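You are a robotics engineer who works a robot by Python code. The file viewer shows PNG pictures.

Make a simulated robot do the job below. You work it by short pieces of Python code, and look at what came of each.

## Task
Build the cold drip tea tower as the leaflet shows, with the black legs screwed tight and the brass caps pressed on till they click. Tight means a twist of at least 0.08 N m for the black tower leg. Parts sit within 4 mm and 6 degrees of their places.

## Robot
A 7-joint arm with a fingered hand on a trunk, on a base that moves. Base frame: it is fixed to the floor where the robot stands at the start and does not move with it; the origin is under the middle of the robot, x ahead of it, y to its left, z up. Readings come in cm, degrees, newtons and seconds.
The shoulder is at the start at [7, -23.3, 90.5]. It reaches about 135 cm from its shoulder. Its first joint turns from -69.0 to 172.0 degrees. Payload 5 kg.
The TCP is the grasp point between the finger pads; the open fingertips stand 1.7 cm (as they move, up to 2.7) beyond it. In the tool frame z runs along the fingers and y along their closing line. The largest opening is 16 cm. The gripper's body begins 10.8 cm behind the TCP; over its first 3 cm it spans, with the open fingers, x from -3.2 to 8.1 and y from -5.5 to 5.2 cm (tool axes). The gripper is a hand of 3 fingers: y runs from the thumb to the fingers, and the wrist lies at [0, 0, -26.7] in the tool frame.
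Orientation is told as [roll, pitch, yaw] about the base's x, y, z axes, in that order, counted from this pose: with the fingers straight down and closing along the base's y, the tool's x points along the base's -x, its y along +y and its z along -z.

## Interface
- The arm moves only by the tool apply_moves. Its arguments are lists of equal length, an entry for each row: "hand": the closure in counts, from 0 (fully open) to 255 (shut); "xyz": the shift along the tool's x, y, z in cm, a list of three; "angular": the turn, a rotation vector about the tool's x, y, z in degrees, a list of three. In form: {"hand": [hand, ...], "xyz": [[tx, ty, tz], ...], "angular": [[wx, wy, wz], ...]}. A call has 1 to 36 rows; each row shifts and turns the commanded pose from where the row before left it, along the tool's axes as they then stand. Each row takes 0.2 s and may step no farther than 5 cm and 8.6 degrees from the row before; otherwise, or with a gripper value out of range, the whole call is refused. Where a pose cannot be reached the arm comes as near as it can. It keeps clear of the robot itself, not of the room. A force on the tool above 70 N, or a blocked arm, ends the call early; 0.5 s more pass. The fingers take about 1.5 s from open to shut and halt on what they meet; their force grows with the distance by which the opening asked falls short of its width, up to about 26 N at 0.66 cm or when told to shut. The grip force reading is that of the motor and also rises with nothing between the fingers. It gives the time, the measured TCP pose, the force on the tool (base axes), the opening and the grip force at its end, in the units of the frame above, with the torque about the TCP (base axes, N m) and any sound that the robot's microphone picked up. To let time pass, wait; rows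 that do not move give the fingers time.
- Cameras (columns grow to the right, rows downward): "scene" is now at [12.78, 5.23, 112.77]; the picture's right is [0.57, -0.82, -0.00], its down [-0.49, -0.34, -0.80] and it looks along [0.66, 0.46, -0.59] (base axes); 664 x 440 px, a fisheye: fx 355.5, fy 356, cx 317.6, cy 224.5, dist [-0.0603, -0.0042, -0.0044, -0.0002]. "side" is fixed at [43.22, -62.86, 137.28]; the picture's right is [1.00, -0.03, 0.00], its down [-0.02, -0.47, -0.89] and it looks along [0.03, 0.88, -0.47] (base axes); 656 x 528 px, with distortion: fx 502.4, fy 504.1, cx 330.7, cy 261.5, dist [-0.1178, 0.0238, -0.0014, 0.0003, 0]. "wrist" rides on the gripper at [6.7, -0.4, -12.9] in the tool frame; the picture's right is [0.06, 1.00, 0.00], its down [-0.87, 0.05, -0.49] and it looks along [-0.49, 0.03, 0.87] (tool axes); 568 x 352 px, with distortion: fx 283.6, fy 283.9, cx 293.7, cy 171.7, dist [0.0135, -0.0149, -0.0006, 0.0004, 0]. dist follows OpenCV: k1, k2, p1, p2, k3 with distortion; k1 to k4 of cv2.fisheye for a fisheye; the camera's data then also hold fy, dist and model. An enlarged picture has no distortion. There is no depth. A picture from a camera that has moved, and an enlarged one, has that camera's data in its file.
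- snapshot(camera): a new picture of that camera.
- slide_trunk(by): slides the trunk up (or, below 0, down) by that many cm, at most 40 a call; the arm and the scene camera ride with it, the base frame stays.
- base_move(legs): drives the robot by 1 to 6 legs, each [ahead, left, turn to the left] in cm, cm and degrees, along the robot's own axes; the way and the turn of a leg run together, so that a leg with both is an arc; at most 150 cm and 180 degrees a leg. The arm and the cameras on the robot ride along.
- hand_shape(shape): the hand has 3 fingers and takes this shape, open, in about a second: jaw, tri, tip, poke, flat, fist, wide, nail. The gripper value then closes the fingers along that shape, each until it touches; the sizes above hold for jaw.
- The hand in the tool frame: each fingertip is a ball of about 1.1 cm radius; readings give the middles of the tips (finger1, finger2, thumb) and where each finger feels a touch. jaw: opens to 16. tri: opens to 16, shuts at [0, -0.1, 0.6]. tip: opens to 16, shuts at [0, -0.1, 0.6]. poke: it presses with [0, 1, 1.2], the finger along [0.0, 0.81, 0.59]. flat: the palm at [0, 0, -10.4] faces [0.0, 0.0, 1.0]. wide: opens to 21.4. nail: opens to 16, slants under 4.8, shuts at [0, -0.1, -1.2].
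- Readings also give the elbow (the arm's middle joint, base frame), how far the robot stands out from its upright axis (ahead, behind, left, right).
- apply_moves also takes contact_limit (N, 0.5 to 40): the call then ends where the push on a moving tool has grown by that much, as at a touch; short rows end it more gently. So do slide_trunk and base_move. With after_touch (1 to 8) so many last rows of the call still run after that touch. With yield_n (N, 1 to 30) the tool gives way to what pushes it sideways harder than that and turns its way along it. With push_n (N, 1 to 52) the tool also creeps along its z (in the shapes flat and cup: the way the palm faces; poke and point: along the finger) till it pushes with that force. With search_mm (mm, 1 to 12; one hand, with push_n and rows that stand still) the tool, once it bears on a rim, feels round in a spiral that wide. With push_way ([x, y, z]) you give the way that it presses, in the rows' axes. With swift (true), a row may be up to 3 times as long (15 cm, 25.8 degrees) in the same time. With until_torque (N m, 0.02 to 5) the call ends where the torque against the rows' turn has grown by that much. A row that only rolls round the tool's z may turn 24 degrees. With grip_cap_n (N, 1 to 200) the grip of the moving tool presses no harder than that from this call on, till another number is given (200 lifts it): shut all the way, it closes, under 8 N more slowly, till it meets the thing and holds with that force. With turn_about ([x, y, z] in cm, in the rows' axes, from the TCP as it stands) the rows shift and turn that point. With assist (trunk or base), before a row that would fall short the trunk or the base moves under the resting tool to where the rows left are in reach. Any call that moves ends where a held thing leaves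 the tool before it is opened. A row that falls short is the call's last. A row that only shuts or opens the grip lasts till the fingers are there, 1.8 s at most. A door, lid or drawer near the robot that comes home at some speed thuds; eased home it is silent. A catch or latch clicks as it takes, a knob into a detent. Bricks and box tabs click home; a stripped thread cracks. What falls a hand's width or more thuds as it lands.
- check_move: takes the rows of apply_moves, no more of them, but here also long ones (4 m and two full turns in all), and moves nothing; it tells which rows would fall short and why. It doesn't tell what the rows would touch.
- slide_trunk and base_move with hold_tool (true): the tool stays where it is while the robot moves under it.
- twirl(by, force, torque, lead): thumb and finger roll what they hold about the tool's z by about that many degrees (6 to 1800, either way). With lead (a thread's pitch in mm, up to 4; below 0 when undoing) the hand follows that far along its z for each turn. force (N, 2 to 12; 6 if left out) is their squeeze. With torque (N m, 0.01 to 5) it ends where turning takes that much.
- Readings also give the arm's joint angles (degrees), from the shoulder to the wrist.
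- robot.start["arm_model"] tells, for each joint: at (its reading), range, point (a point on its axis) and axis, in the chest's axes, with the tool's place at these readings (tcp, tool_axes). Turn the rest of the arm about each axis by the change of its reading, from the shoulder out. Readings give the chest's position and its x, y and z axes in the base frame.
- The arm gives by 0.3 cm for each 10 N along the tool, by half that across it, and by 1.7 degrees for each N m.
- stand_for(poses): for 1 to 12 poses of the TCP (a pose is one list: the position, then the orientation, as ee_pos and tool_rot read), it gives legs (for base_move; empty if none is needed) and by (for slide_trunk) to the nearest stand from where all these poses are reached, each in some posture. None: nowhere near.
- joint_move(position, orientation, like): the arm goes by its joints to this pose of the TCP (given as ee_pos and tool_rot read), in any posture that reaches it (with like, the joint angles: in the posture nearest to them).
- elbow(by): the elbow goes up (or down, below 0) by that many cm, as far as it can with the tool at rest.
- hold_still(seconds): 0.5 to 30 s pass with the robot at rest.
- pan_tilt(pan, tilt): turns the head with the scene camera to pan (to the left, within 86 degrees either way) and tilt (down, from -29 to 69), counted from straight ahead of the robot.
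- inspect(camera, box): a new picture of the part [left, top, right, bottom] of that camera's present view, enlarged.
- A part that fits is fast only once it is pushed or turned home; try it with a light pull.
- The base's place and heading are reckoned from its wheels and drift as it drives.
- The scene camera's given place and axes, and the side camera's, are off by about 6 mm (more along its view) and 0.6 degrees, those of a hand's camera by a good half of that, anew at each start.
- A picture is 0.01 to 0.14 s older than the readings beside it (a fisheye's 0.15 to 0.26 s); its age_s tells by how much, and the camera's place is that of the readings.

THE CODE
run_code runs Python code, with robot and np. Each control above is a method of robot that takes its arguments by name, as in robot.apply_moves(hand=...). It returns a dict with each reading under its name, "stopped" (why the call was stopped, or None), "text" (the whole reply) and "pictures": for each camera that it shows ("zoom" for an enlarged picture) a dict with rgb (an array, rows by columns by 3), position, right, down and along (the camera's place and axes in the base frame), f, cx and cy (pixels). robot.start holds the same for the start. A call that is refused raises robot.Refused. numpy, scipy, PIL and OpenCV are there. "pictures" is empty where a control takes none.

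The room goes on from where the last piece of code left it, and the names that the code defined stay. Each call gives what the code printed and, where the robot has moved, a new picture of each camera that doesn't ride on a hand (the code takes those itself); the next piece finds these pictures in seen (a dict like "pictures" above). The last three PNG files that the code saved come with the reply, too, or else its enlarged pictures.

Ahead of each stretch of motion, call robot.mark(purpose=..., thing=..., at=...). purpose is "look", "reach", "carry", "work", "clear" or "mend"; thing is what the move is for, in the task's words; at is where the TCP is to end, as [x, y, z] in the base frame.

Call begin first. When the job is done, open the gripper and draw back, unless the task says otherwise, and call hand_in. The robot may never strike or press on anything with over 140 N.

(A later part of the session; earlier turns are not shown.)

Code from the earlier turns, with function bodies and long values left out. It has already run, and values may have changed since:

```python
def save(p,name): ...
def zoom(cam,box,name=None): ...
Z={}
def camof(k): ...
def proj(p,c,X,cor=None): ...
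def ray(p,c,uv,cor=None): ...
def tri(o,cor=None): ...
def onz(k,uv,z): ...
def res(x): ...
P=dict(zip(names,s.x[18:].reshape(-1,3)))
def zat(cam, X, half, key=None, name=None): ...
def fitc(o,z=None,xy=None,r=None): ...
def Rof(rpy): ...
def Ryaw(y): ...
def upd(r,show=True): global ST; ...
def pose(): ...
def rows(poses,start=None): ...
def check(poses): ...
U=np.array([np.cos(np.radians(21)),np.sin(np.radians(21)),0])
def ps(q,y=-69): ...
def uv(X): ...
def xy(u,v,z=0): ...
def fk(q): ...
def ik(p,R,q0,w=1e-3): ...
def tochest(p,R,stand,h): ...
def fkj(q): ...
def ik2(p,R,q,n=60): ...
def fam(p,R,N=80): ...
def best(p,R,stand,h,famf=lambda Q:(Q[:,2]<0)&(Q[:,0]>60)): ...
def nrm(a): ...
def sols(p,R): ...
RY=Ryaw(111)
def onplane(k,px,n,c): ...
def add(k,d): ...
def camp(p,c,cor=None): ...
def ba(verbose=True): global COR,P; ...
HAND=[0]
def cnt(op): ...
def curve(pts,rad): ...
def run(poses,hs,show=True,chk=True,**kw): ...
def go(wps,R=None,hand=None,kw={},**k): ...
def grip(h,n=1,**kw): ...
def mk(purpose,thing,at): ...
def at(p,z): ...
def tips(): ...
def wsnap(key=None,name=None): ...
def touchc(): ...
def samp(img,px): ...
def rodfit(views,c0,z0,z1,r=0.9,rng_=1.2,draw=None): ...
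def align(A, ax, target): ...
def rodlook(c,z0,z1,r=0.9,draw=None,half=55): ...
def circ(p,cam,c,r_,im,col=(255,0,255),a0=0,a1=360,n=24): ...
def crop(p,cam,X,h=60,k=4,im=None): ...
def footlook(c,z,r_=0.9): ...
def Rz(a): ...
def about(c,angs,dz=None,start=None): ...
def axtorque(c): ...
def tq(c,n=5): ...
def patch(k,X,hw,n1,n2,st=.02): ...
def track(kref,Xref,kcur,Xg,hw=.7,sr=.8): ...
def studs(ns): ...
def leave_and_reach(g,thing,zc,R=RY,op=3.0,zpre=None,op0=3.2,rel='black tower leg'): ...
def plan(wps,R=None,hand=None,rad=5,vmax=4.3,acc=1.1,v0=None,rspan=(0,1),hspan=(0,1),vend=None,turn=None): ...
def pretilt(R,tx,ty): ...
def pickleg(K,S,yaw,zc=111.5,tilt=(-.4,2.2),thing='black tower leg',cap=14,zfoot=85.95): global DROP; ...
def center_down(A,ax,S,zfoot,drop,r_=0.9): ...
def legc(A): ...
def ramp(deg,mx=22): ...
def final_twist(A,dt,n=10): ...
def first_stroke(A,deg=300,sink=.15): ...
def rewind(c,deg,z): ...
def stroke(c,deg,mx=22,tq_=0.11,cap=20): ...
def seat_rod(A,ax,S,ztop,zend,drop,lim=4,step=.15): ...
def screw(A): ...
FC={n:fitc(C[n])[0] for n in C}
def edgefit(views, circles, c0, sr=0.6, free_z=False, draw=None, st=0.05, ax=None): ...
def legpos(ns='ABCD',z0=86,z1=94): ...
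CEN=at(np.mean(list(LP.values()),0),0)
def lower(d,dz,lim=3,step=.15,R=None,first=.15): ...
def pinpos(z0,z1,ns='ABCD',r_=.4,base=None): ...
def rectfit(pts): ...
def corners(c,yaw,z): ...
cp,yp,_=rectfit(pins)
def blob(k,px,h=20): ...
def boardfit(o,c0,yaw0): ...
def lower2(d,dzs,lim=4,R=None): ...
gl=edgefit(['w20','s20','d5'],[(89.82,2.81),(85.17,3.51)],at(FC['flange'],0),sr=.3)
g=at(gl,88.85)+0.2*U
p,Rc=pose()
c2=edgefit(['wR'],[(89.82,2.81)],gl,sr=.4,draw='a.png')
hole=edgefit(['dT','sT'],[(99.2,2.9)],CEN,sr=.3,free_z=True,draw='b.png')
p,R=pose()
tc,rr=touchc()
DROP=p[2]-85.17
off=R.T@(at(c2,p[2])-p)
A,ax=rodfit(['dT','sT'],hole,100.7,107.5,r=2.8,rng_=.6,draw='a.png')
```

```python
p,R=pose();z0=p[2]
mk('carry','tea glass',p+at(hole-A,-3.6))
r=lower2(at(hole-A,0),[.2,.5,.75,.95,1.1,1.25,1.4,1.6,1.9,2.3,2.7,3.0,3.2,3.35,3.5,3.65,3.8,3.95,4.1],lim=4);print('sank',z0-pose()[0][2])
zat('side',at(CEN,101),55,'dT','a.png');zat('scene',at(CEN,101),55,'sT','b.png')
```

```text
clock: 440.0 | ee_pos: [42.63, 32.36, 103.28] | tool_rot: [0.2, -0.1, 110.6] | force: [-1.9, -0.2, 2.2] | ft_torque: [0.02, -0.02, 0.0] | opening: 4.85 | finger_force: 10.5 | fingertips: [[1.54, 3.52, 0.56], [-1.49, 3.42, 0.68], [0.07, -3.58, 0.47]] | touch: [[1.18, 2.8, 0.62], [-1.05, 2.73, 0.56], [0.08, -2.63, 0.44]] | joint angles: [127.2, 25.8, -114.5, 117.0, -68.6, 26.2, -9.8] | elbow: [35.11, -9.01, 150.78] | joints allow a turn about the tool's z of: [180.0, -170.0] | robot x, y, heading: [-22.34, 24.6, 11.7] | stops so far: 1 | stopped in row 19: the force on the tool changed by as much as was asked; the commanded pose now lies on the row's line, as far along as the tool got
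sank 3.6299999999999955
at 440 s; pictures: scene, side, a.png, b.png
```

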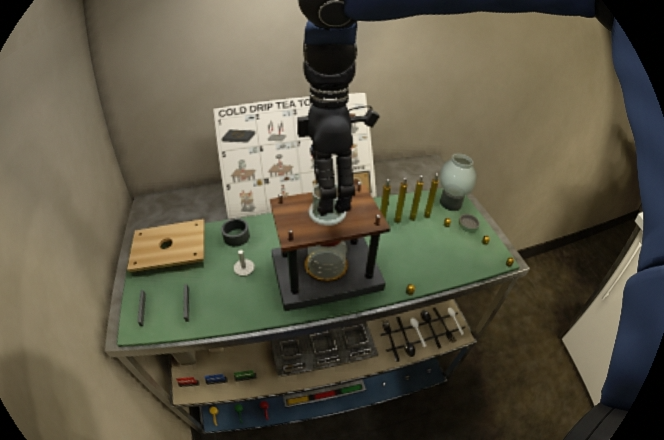

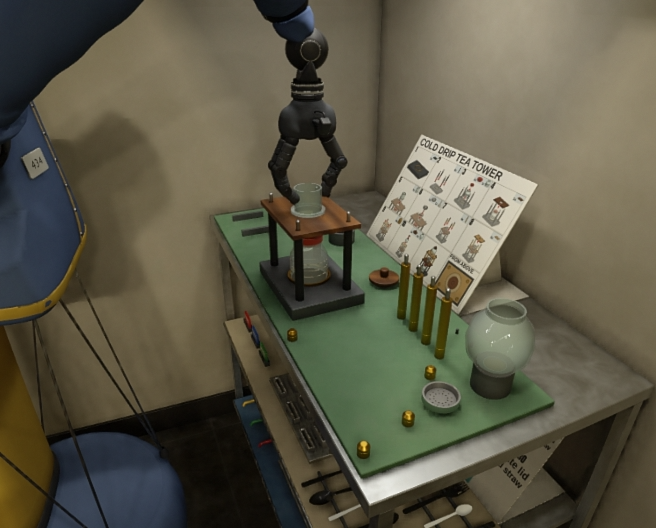

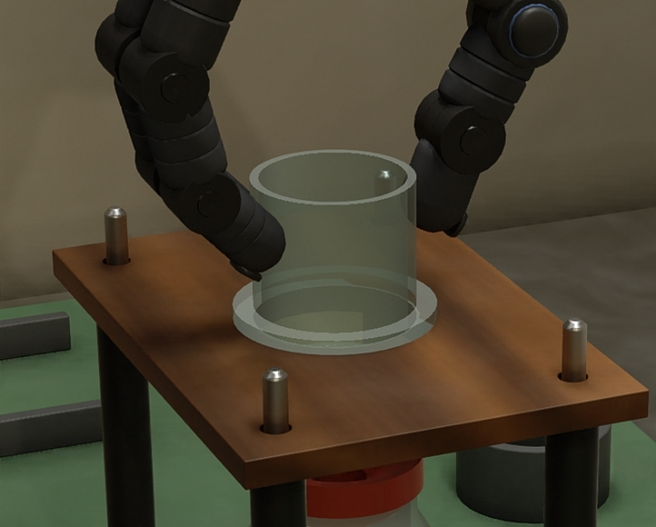

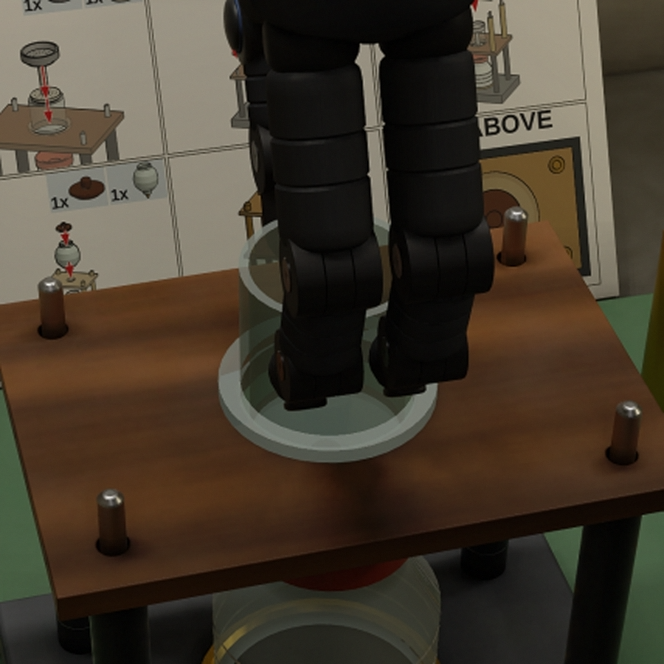

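```python
fil=at((P['stem']+FC['filter'][:3])/2,0);print(P['stem'],FC['filter'],uv(fil),{n:uv(v) for n,v in corners(cp,yp,0).items()})
RF=Ryaw(56)
g=at(fil,87.35)-0.5*RF[:,1]
p,Rc=pose();mk('clear','tea glass',at(p,109))
run([(p,Rc)]*2,[cnt(7.2)]*2,show=False)
mk('reach','white filter with stem',g)
r=go([at(p,109.5),at(g,109.5),at(g,91)],RF,cnt(2.6),rad=[3,4],rspan=(.1,.55),hspan=(.2,.55),vmax=3.5)
zat('wrist',at(fil,85),110,'wR');c2=edgefit(['wR'],[(82.08,2.4)],fil,sr=.4,draw='a.png');print(c2,proj(Z['wR'],'wrist',P['stem']))
zat('side',at(fil,98),62,'dT','b.png');zat('scene',at(fil,98),70,'sT','c.png')
```

```text
[40.98 50.85 87.19] [40.98 50.86 82.08  2.4 ] [56.48 32.8   0.  ] {'A': array([45.84, 22.76,  0.  ]), 'B': array([56.24, 22.97,  0.  ]), 'C': array([56.56,  6.97,  0.  ]), 'D': array([46.17,  6.77,  0.  ])}
clock: 445.1 | ee_pos: [41.54, 50.58, 90.76] | tool_rot: [-0.2, -0.2, 56.3] | force: [0.8, 0.5, -0.5] | ft_torque: [0.01, -0.02, 0.02] | opening: 2.49 | finger_force: 0.0 | fingertips: [[1.46, 2.3, 0.75], [-1.52, 2.29, 0.71], [0.01, -2.45, 0.56]] | joint angles: [115.7, 6.8, -114.7, 104.4, -63.2, 19.0, 52.3] | elbow: [40.39, 10.3, 143.5] | joints allow a turn about the tool's z of: [120.0, -240.0] | robot x, y, heading: [-22.34, 24.6, 11.7] | stops so far: 1
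[41.01 51.01  0.  ] [287.55 207.3 ]
at 445 s; pictures: scene, side, a.png, b.png, c.png
```

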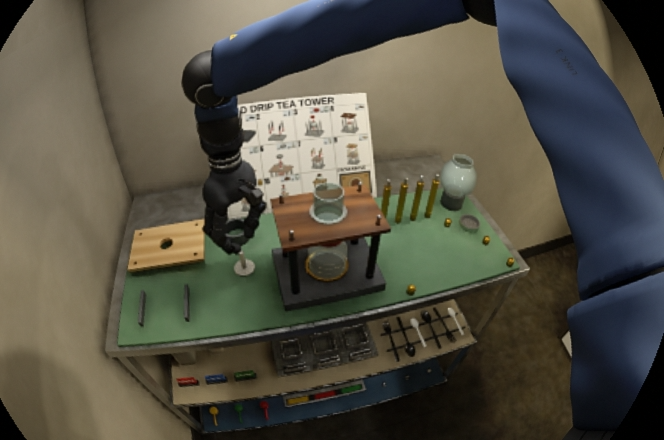

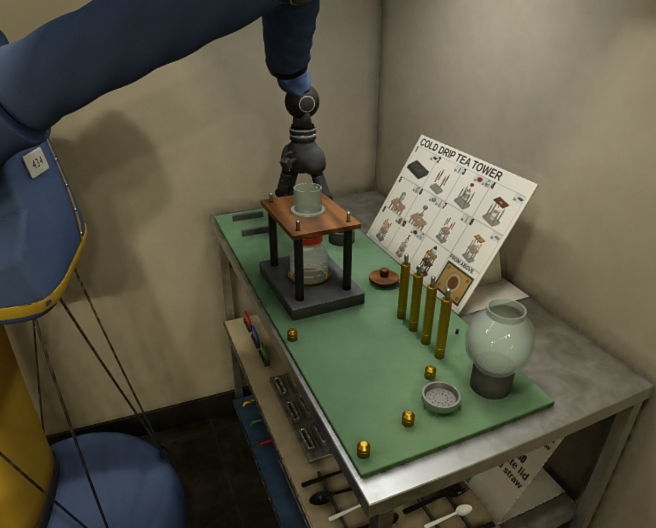

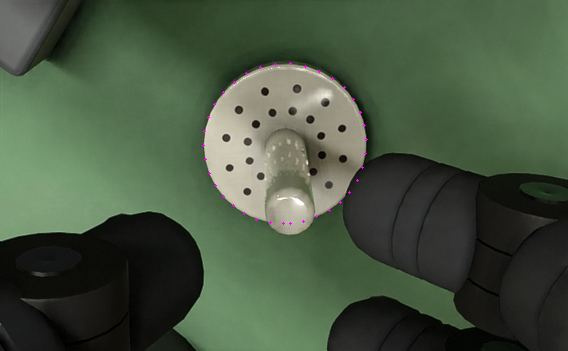

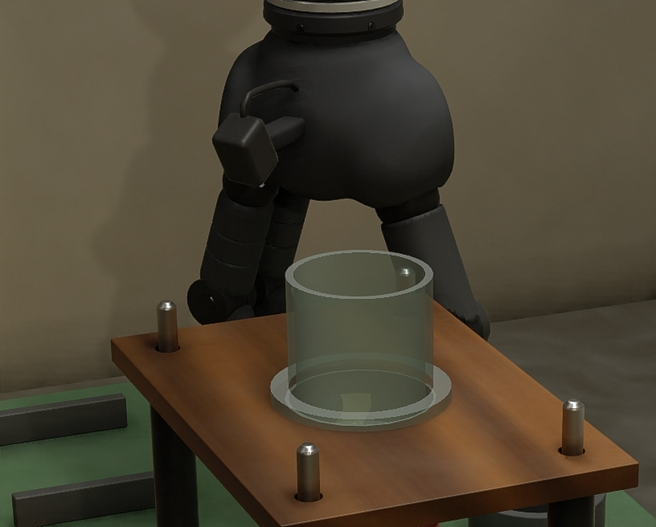

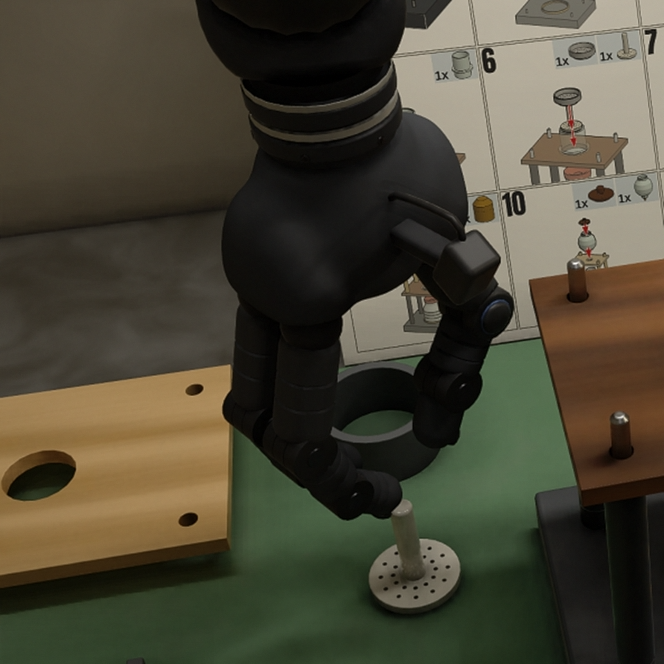

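```python
st_=onz('wR',(290,210),87.15);print(st_)
g=at(st_,87.25)-0.5*RF[:,1]
mk('reach','white filter with stem',g)
r=go([g],RF,cnt(2.0),vmax=1.6)
r=grip(255,3,grip_cap_n=5)
zat('wrist',at(fil,86),90,'wR','a.png');zat('scene',at(fil,88),55,'sT','c.png')
```

```text
[40.97 50.96 87.15]
clock: 446.3 | ee_pos: [41.25, 50.7, 87.38] | tool_rot: [0.0, -0.1, 55.8] | force: [-0.5, -0.3, 0.3] | ft_torque: [0.0, 0.0, 0.0] | opening: 2.05 | finger_force: 0.0 | fingertips: [[1.5, 2.11, 0.54], [-1.54, 2.08, 0.62], [0.04, -2.22, 0.54]] | joint angles: [113.4, 6.0, -116.2, 104.2, -61.8, 16.6, 53.1] | elbow: [41.06, 11.3, 141.63] | joints allow a turn about the tool's z of: [120.0, -240.0] | robot x, y, heading: [-22.33, 24.6, 11.7] | stops so far: 1
clock: 448.0 | ee_pos: [41.24, 50.72, 87.4] | tool_rot: [0.0, -0.2, 55.8] | force: [0.3, -0.7, -0.6] | mean force: [0.22, -0.28, 0.32] | ft_torque: [0.0, 0.0, 0.01] | opening: 0.0 | finger_force: 3.4 | fingertips: [[1.51, 0.78, 0.58], [-1.53, 0.87, 0.48], [-0.04, -0.78, 0.38]] | touch: [[0.64, 0.8, 0.5], [-0.55, 0.91, 0.55], [0.07, 0.27, 0.48]] | joint angles: [113.4, 6.1, -116.2, 104.3, -61.7, 16.6, 53.2] | elbow: [41.06, 11.3, 141.63] | joints allow a turn about the tool's z of: [120.0, -240.0] | robot x, y, heading: [-22.33, 24.6, 11.7] | stops so far: 1
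at 448 s; pictures: scene, side, a.png, c.png
```

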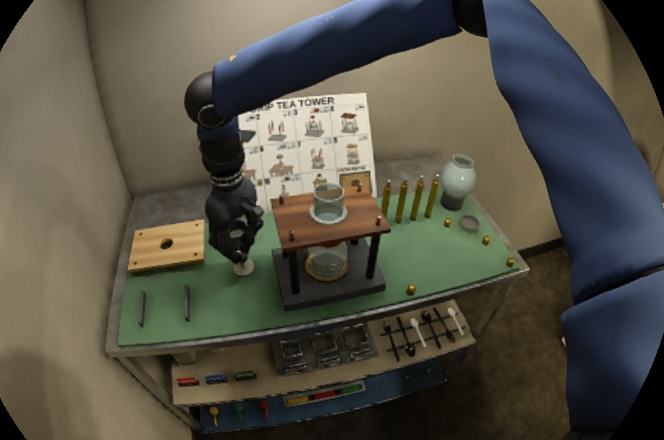

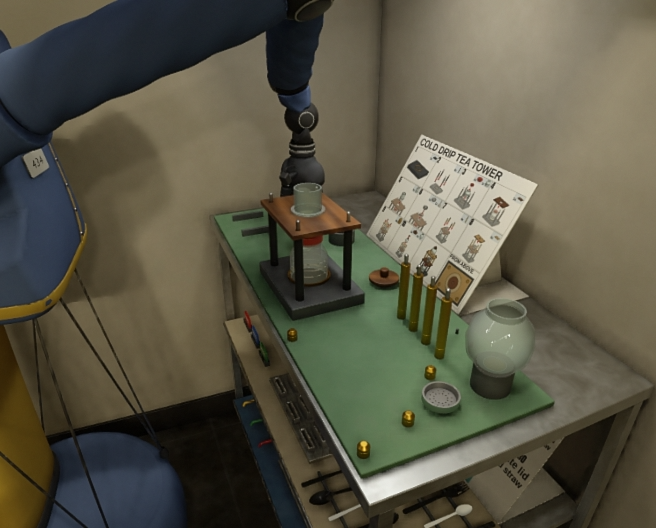

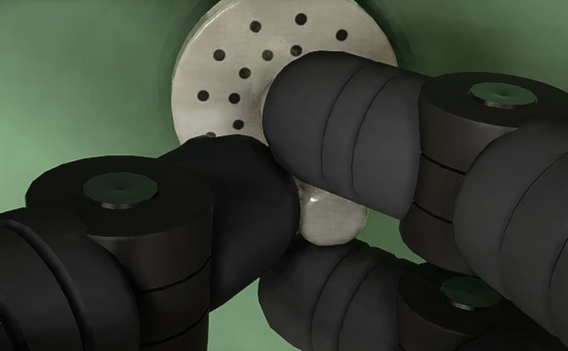

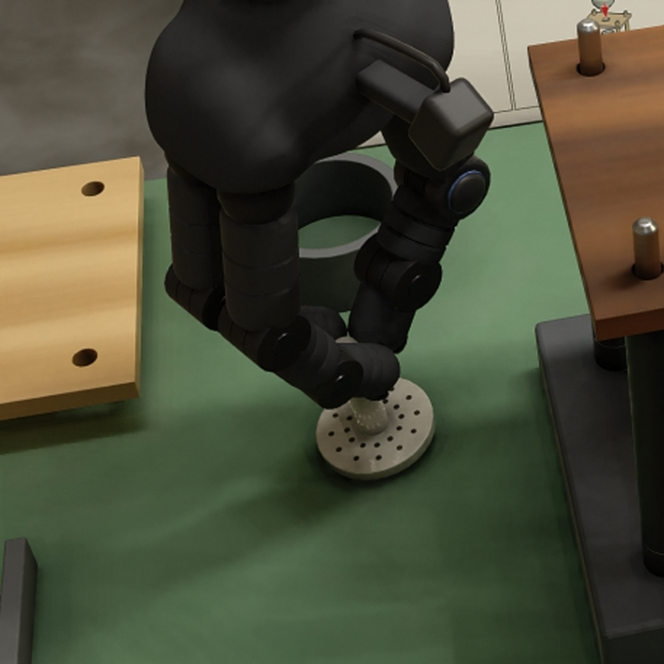

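```python
p,R=pose()
mk('mend','white filter with stem',p-0.45*R[:,1]-[0,0,.25])
r=grip(cnt(1.7),3)
zat('wrist',at(fil,86),90,'wR','a.png');print(proj(Z['wR'],'wrist',st_))
c2=edgefit(['wR'],[(82.08,2.4)],fil,sr=.5,draw='b.png');print(c2)
```

```text
clock: 449.7 | ee_pos: [41.24, 50.72, 87.4] | tool_rot: [-0.1, -0.2, 55.8] | force: [0.2, 0.2, 0.2] | mean force: [0.16, -0.07, -0.36] | ft_torque: [0.0, -0.02, -0.02] | opening: 1.84 | finger_force: 0.0 | fingertips: [[1.47, 2.01, 0.58], [-1.41, 2.09, 0.61], [0.02, -1.97, 0.54]] | touch: [[0.57, 1.97, 0.61], [-0.57, 1.97, 0.63], -] | joint angles: [113.4, 6.1, -116.2, 104.3, -61.8, 16.6, 53.2] | elbow: [41.06, 11.3, 141.63] | joints allow a turn about the tool's z of: [120.0, -240.0] | robot x, y, heading: [-22.33, 24.6, 11.7] | stops so far: 1
[291.05 212.49]
[40.77 51.05  0.  ]
at 450 s; pictures: scene, side, a.png, b.png
```

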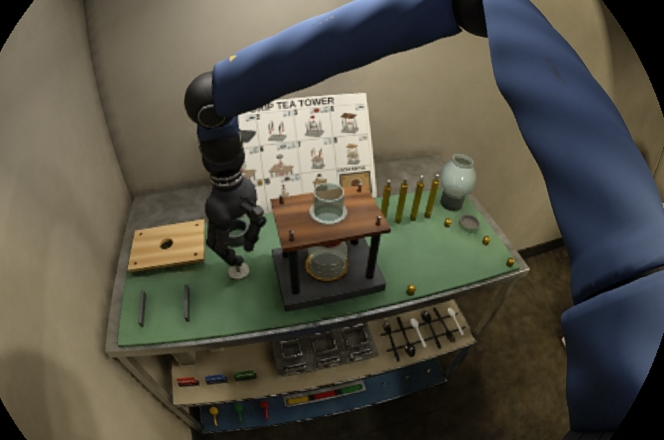

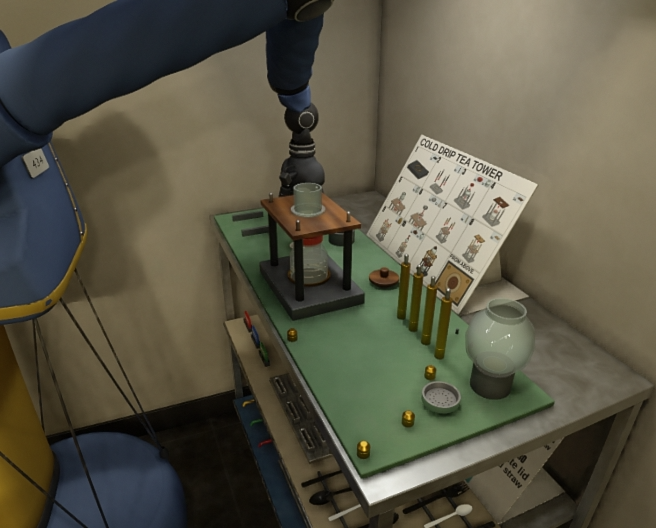

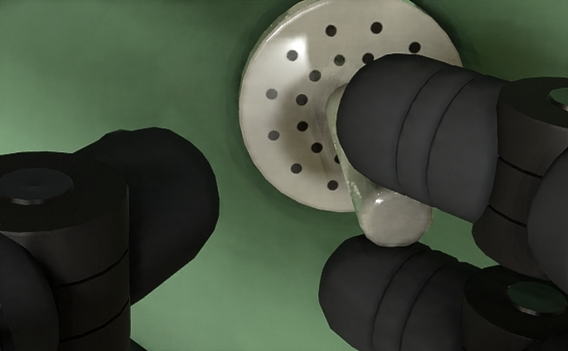

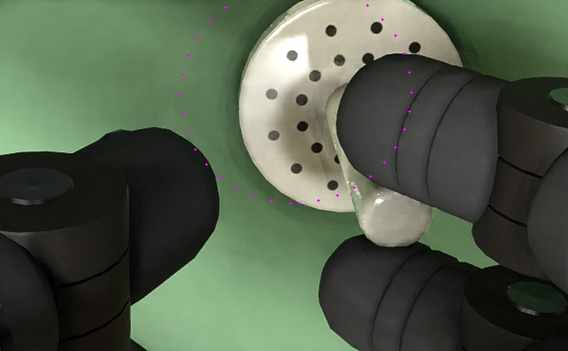

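```python
p,R=pose()
zat('scene',at(fil,86),55,'sT','c.png')
c2=edgefit(['wR','sT'],[(82.1,2.4)],at(onz('wR',(352,103),82.1),0),sr=.4,free_z=True,draw='b.png');top=onz('wR',(396,221),87.15)
print(c2,top,R.T@(at(c2,82.1)-p),R.T@(top-p))
```

```text
[39.81 51.92  0.13] [39.6  51.94 87.15] [-0.17  1.86  5.3 ] [-0.09  2.04  0.25]
at 450 s; pictures: c.png, b.png
```

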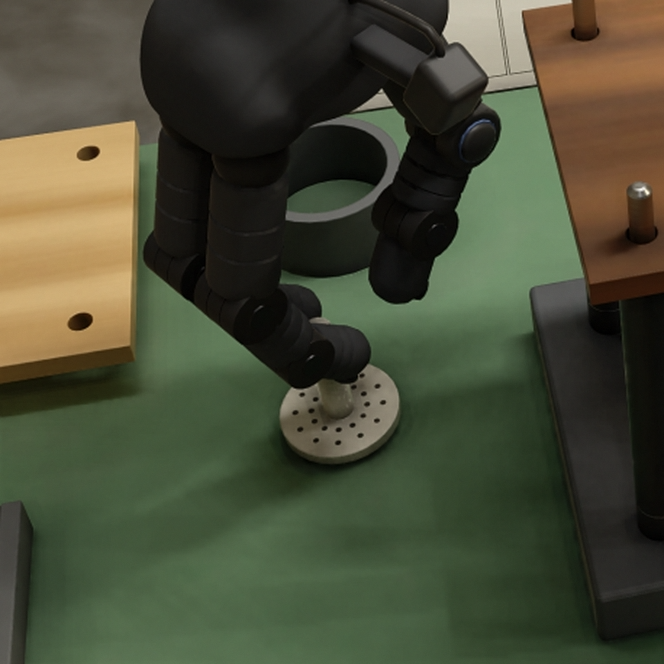

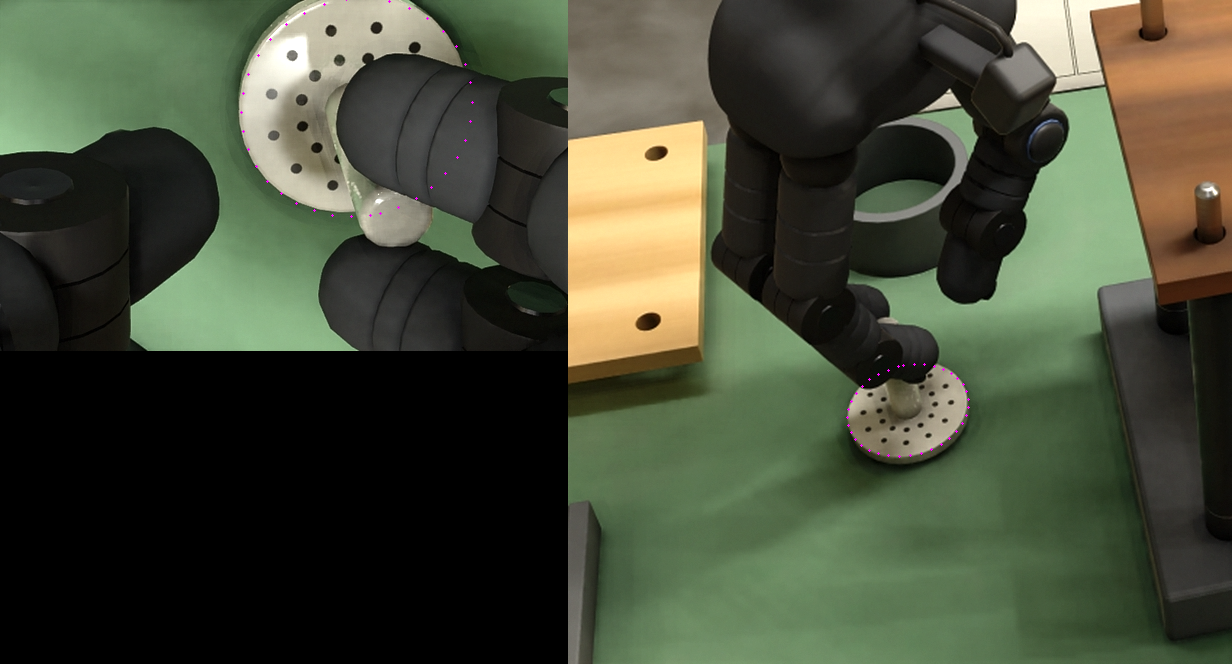

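```python
p,R=pose();d=np.array([0,0,-2.2])+0.85*R[:,1]
mk('mend','white filter with stem',p+d)
r=run([(p+d*t,R) for t in np.linspace(0,1,11)[1:]],[HAND[0]]*10,contact_limit=14)
p,R=pose()
zat('wrist',at(c2,85),100,'wR','a.png');zat('scene',at(fil,86),55,'sT','c.png')
```

```text
clock: 452.2 | ee_pos: [40.47, 51.29, 85.19] | tool_rot: [0.0, -0.2, 55.7] | force: [-1.2, 0.3, -0.2] | ft_torque: [0.03, 0.02, 0.0] | opening: 1.67 | finger_force: 0.1 | fingertips: [[1.48, 1.91, 0.55], [-1.47, 1.89, 0.71], [0.02, -1.97, 0.54]] | joint angles: [111.7, 5.3, -116.5, 104.3, -61.4, 14.8, 53.8] | elbow: [41.49, 12.19, 140.16] | joints allow a turn about the tool's z of: [120.0, -240.0] | robot x, y, heading: [-22.33, 24.6, 11.7] | stops so far: 1
at 452 s; pictures: scene, side, a.png, c.png
```

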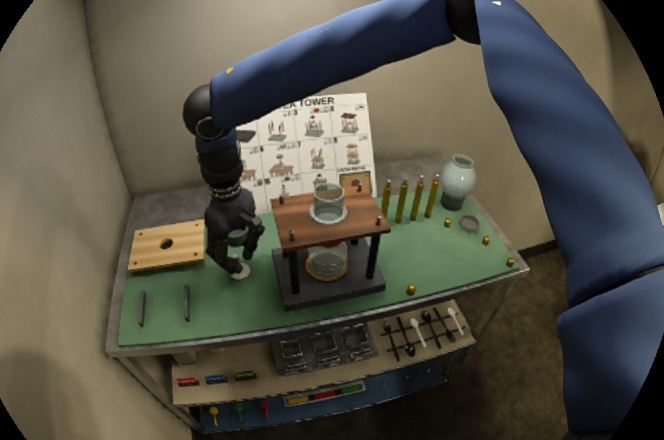

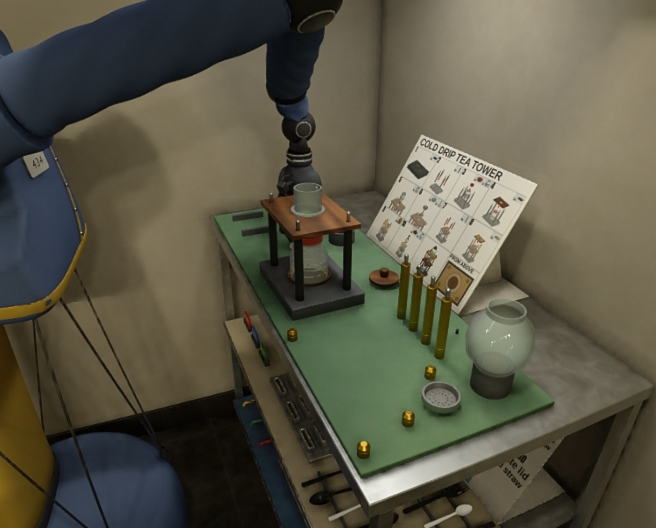

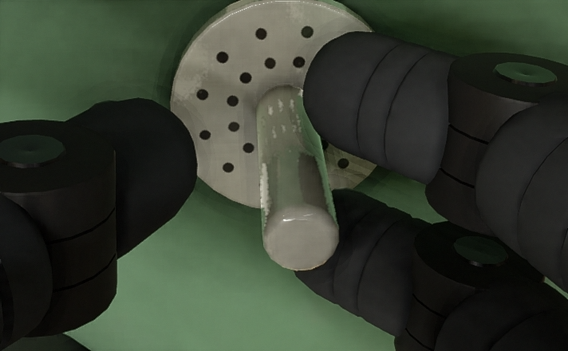

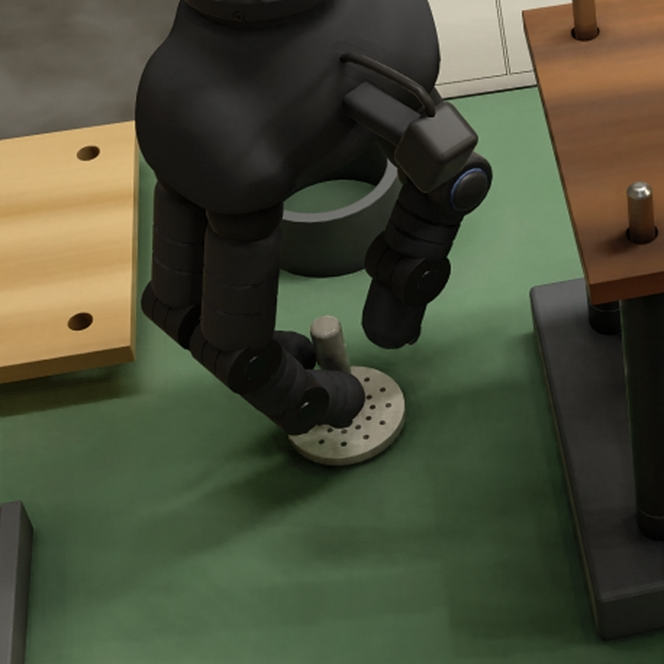

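```python
p,R=pose()
c2=edgefit(['wR','sT'],[(82.08,2.4)],at(onz('wR',(282,105),82.1),0),sr=.3);top=onz('wR',(301,240),87.15);print(c2,top,R.T@(top-p))
st_=at((c2+top)/2,0)
g=at(st_,87.15)-RF@np.array([-.78,.06,0])
mk('reach','white filter with stem',g)
r=run([(p+0.5*R[:,1]+[0,0,.2],RF),(at((p+0.5*R[:,1]+g)/2,86.3),RF),(g,RF),(g,RF)],[cnt(2.1)]*4)
zat('wrist',at(c2,86),100,'wR','b.png');p,R=pose();print('stem in tool',R.T@(at(st_,p[2])-p))
```

```text
[39.84 51.78  0.  ] [39.71 51.96 87.15] [-0.13  1.01 -1.96]
clock: 453.3 | ee_pos: [39.41, 51.17, 87.11] | tool_rot: [0.1, -0.2, 56.3] | force: [-0.5, 0.8, -0.4] | ft_torque: [0.02, -0.01, 0.0] | opening: 2.05 | finger_force: 0.0 | fingertips: [[1.51, 2.08, 0.55], [-1.58, 2.08, 0.68], [0.01, -2.16, 0.47]] | joint angles: [112.9, 5.7, -115.1, 105.7, -62.2, 15.6, 54.5] | elbow: [40.98, 11.96, 141.35] | joints allow a turn about the tool's z of: [120.0, -240.0] | robot x, y, heading: [-22.33, 24.6, 11.7] | stops so far: 1
stem in tool [-0.78  0.08  0.  ]
at 453 s; pictures: scene, side, b.png
```

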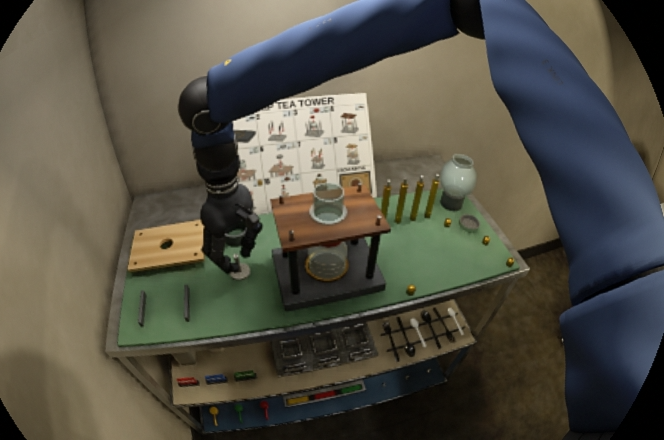

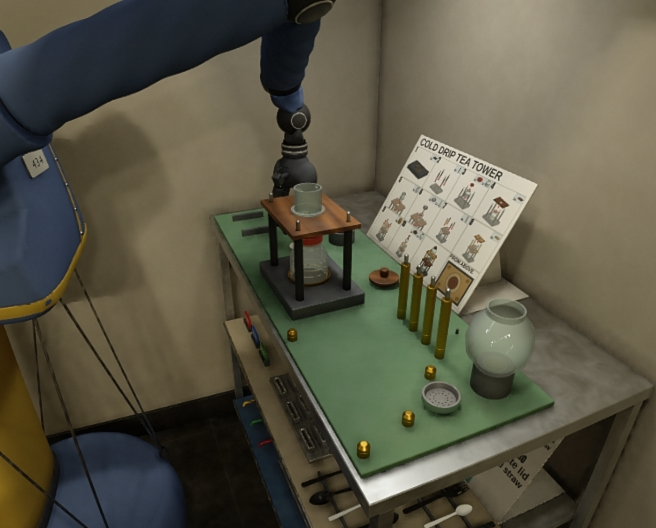

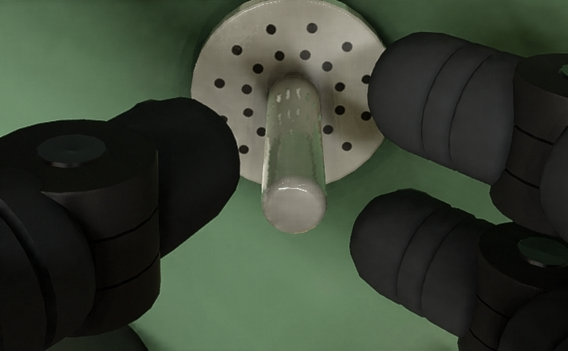

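```python
r=grip(255,3,grip_cap_n=4)
zat('wrist',at(c2,86),100,'wR','b.png');zat('scene',at(fil,86),55,'sT','c.png')
```

```text
clock: 454.8 | ee_pos: [39.42, 51.15, 87.1] | tool_rot: [0.1, -0.2, 56.2] | force: [0.0, -0.9, 0.0] | mean force: [-0.09, -0.23, 0.01] | ft_torque: [0.0, -0.03, -0.02] | opening: 0.13 | finger_force: 3.8 | fingertips: [[1.59, 0.78, 0.61], [-1.46, 1.35, 0.72], [0.03, -1.34, 0.52]] | touch: [-, [-1.04, 0.6, 0.73], [-0.42, -0.36, 0.52]] | joint angles: [112.9, 5.7, -115.1, 105.7, -62.2, 15.7, 54.5] | elbow: [40.98, 11.96, 141.35] | joints allow a turn about the tool's z of: [120.0, -240.0] | robot x, y, heading: [-22.33, 24.6, 11.7] | stops so far: 1
at 455 s; pictures: scene, side, b.png, c.png
```

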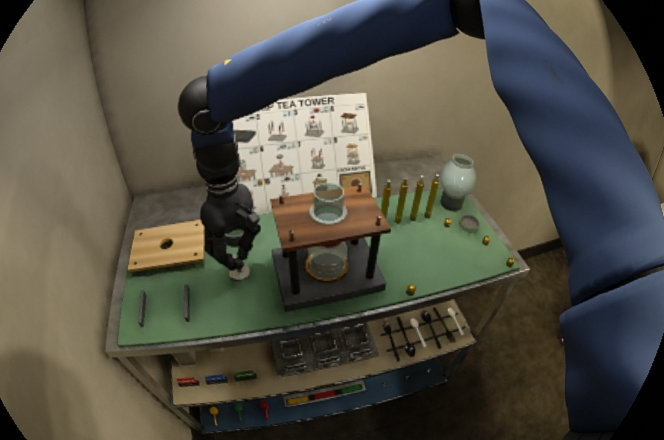

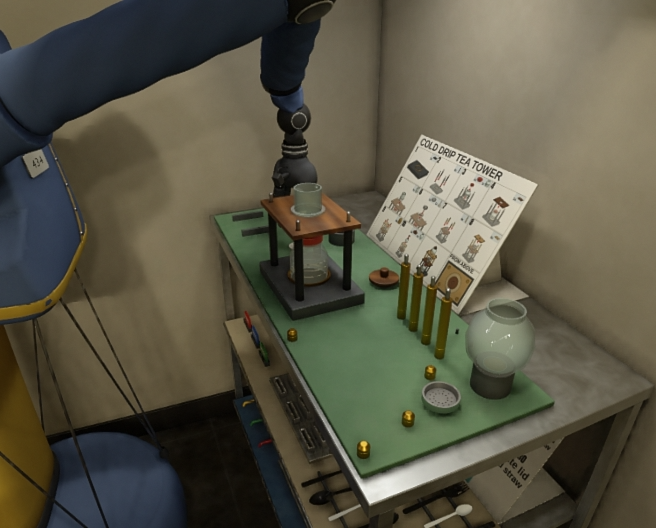

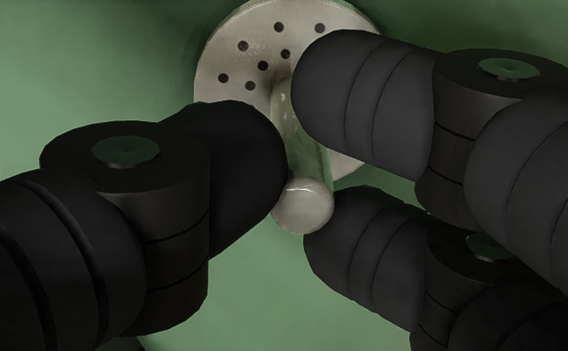

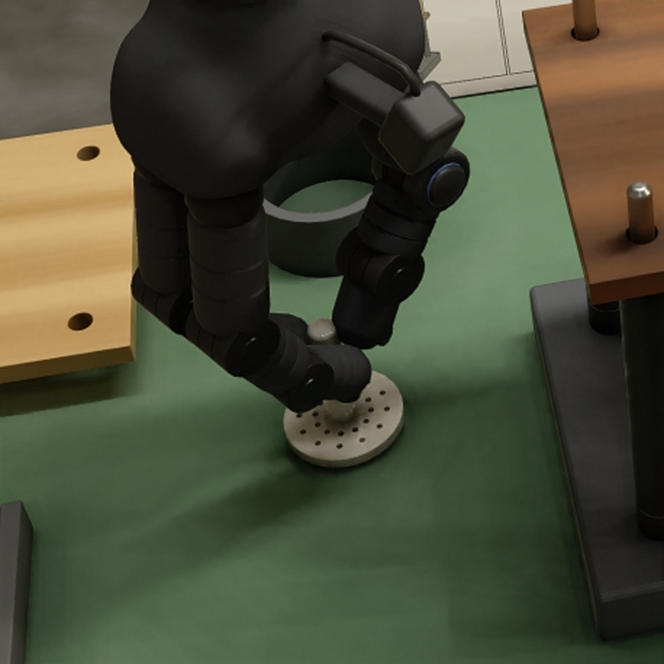

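```python
p,R=pose();DROP=p[2]-81.55;tc=np.array([-.73,.12,0])
tg=at(hole,104.9+DROP)-RF@tc
mk('carry','white filter with stem',tg)
r=go([at(p,113.5),at(tg,113.5),tg],RF,rad=[7,3],vmax=3,acc=.5)
zd=pose()[0][2]-DROP+.53
zat('side',at(CEN,105),55,'dT','b.png');zat('scene',at(CEN,105),55,'sT','c.png')
cf=edgefit(['dT','sT'],[(zd,2.4)],hole,sr=.6,free_z=True,draw='a.png');print(cf-at(hole,0))
```

```text
clock: 459.3 | ee_pos: [42.24, 31.52, 110.62] | tool_rot: [-0.1, 0.6, 55.7] | force: [-0.1, -0.2, -0.4] | ft_torque: [-0.01, 0.03, 0.04] | opening: 0.04 | finger_force: 3.8 | fingertips: [[1.59, 0.78, 0.61], [-1.46, 1.35, 0.72], [0.03, -1.34, 0.52]] | touch: [-, [-1.02, 0.54, 0.74], [-0.4, -0.38, 0.6]] | joint angles: [135.2, 25.2, -116.1, 115.5, -68.6, 34.3, 43.3] | elbow: [30.83, -9.27, 156.35] | joints allow a turn about the tool's z of: [130.0, -220.0] | robot x, y, heading: [-22.34, 24.6, 11.7] | stops so far: 1
[-0.01 -0.06 -0.04]
at 459 s; pictures: scene, side, b.png, c.png, a.png
```

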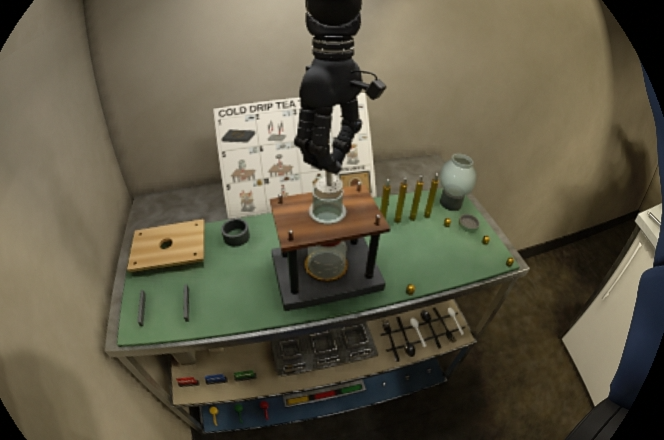

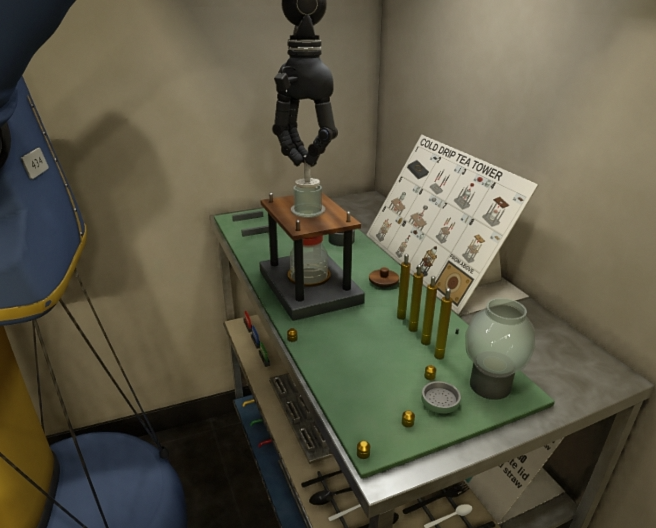

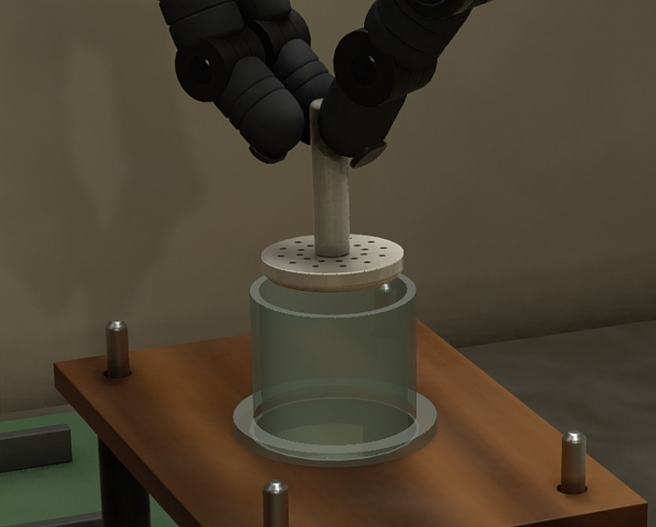

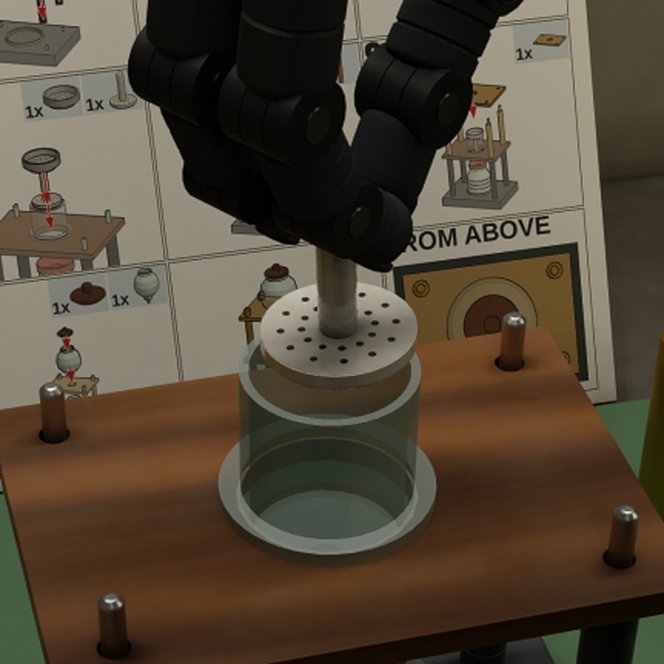

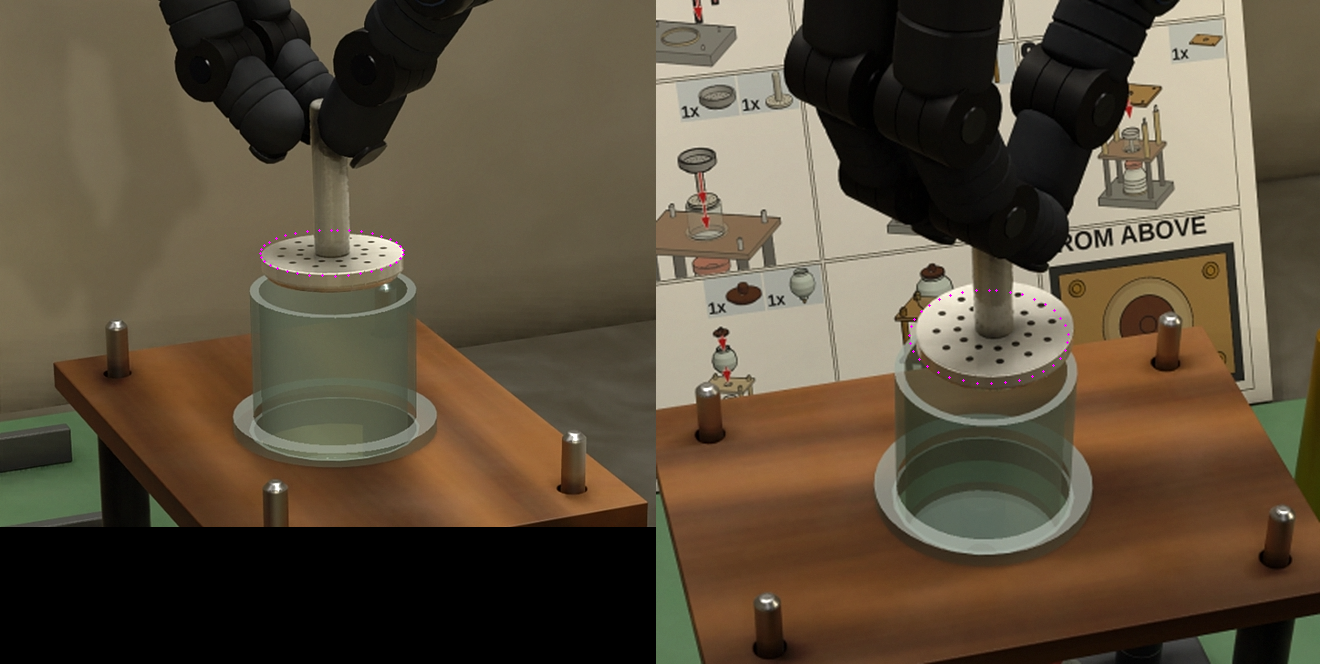

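```python
A,ax=rodfit(['dT','sT'],hole,105.9,108.3,r=0.6,rng_=.7,draw='a.png');print(A-hole,np.degrees(ax[:2]))
G,gax=rodfit(['dT','sT'],hole,100.2,103.9,r=2.8,rng_=.4);print(G-hole,np.degrees(gax[:2]))
dc=tri({'dT':(332.5,254),'sT':(339,328.5)});gc=tri({'dT':(333.5,293),'sT':(330,370)});print(dc-hole,gc-hole)
```

```text
[  0.01  -0.2  105.88] [-0.03  2.16]
[  0.     0.01 100.18] [0. 0.]
[  0.08  -0.27 105.62] [  0.06  -0.01 104.12]
at 459 s; pictures: a.png
```

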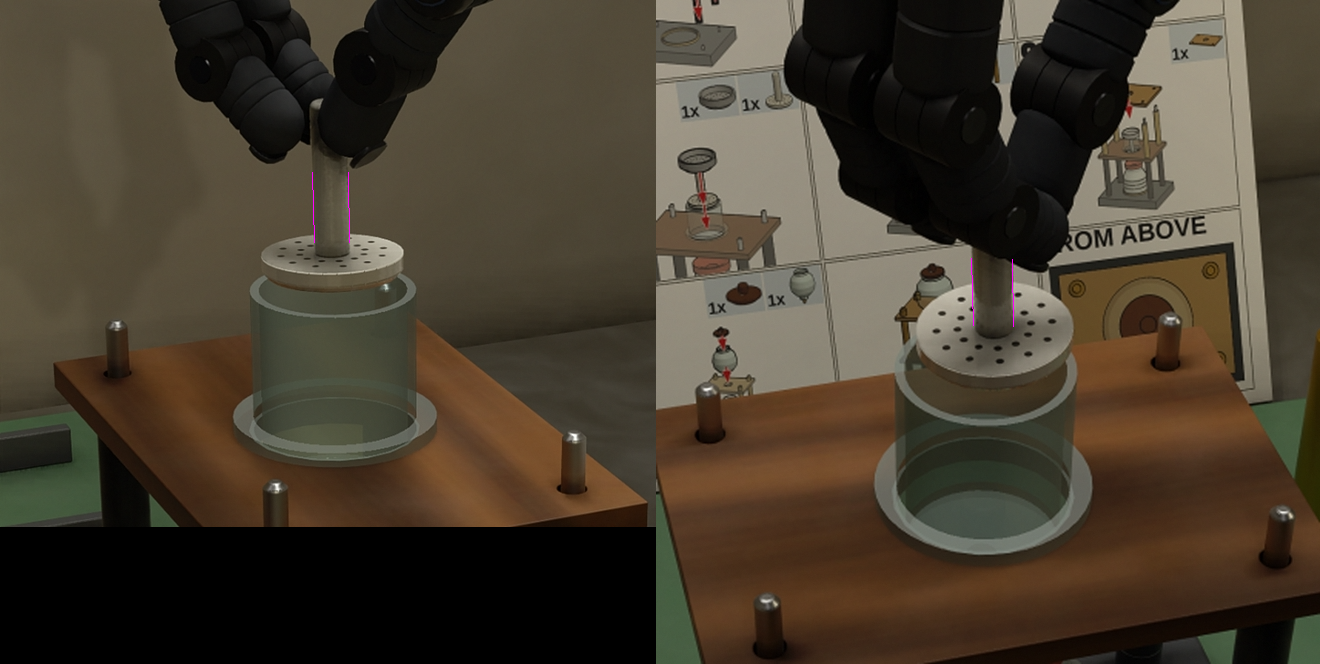

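```python
p,R=pose();z0=p[2];d=np.array([-.01,.25,0])
mk('carry','white filter with stem',at(p+d,106.25))
r=lower2(d,[.1,.25,.4,.55,.7,.85,1.0,1.2,1.45,1.8,2.2,2.6,3.0,3.4,3.7,3.95,4.15,4.3,4.4],lim=2);print('sank',z0-pose()[0][2])
zat('side',at(CEN,103),55,'dT','b.png');zat('scene',at(CEN,103),55,'sT','c.png')
```

```text
clock: 463.5 | ee_pos: [42.21, 31.9, 106.22] | tool_rot: [-0.1, 0.6, 55.8] | force: [1.1, 0.6, -0.4] | ft_torque: [-0.02, 0.01, -0.01] | opening: 0.04 | finger_force: 3.9 | fingertips: [[1.59, 0.78, 0.61], [-1.46, 1.35, 0.72], [0.03, -1.34, 0.52]] | touch: [-, [-0.96, 0.61, 0.78], [-0.36, -0.45, 0.57]] | joint angles: [132.1, 24.9, -117.2, 117.0, -66.5, 30.2, 45.1] | elbow: [32.62, -8.86, 154.48] | joints allow a turn about the tool's z of: [130.0, -220.0] | robot x, y, heading: [-22.34, 24.6, 11.7] | stops so far: 1
sank 4.400000000000006
at 464 s; pictures: scene, side, b.png, c.png
```

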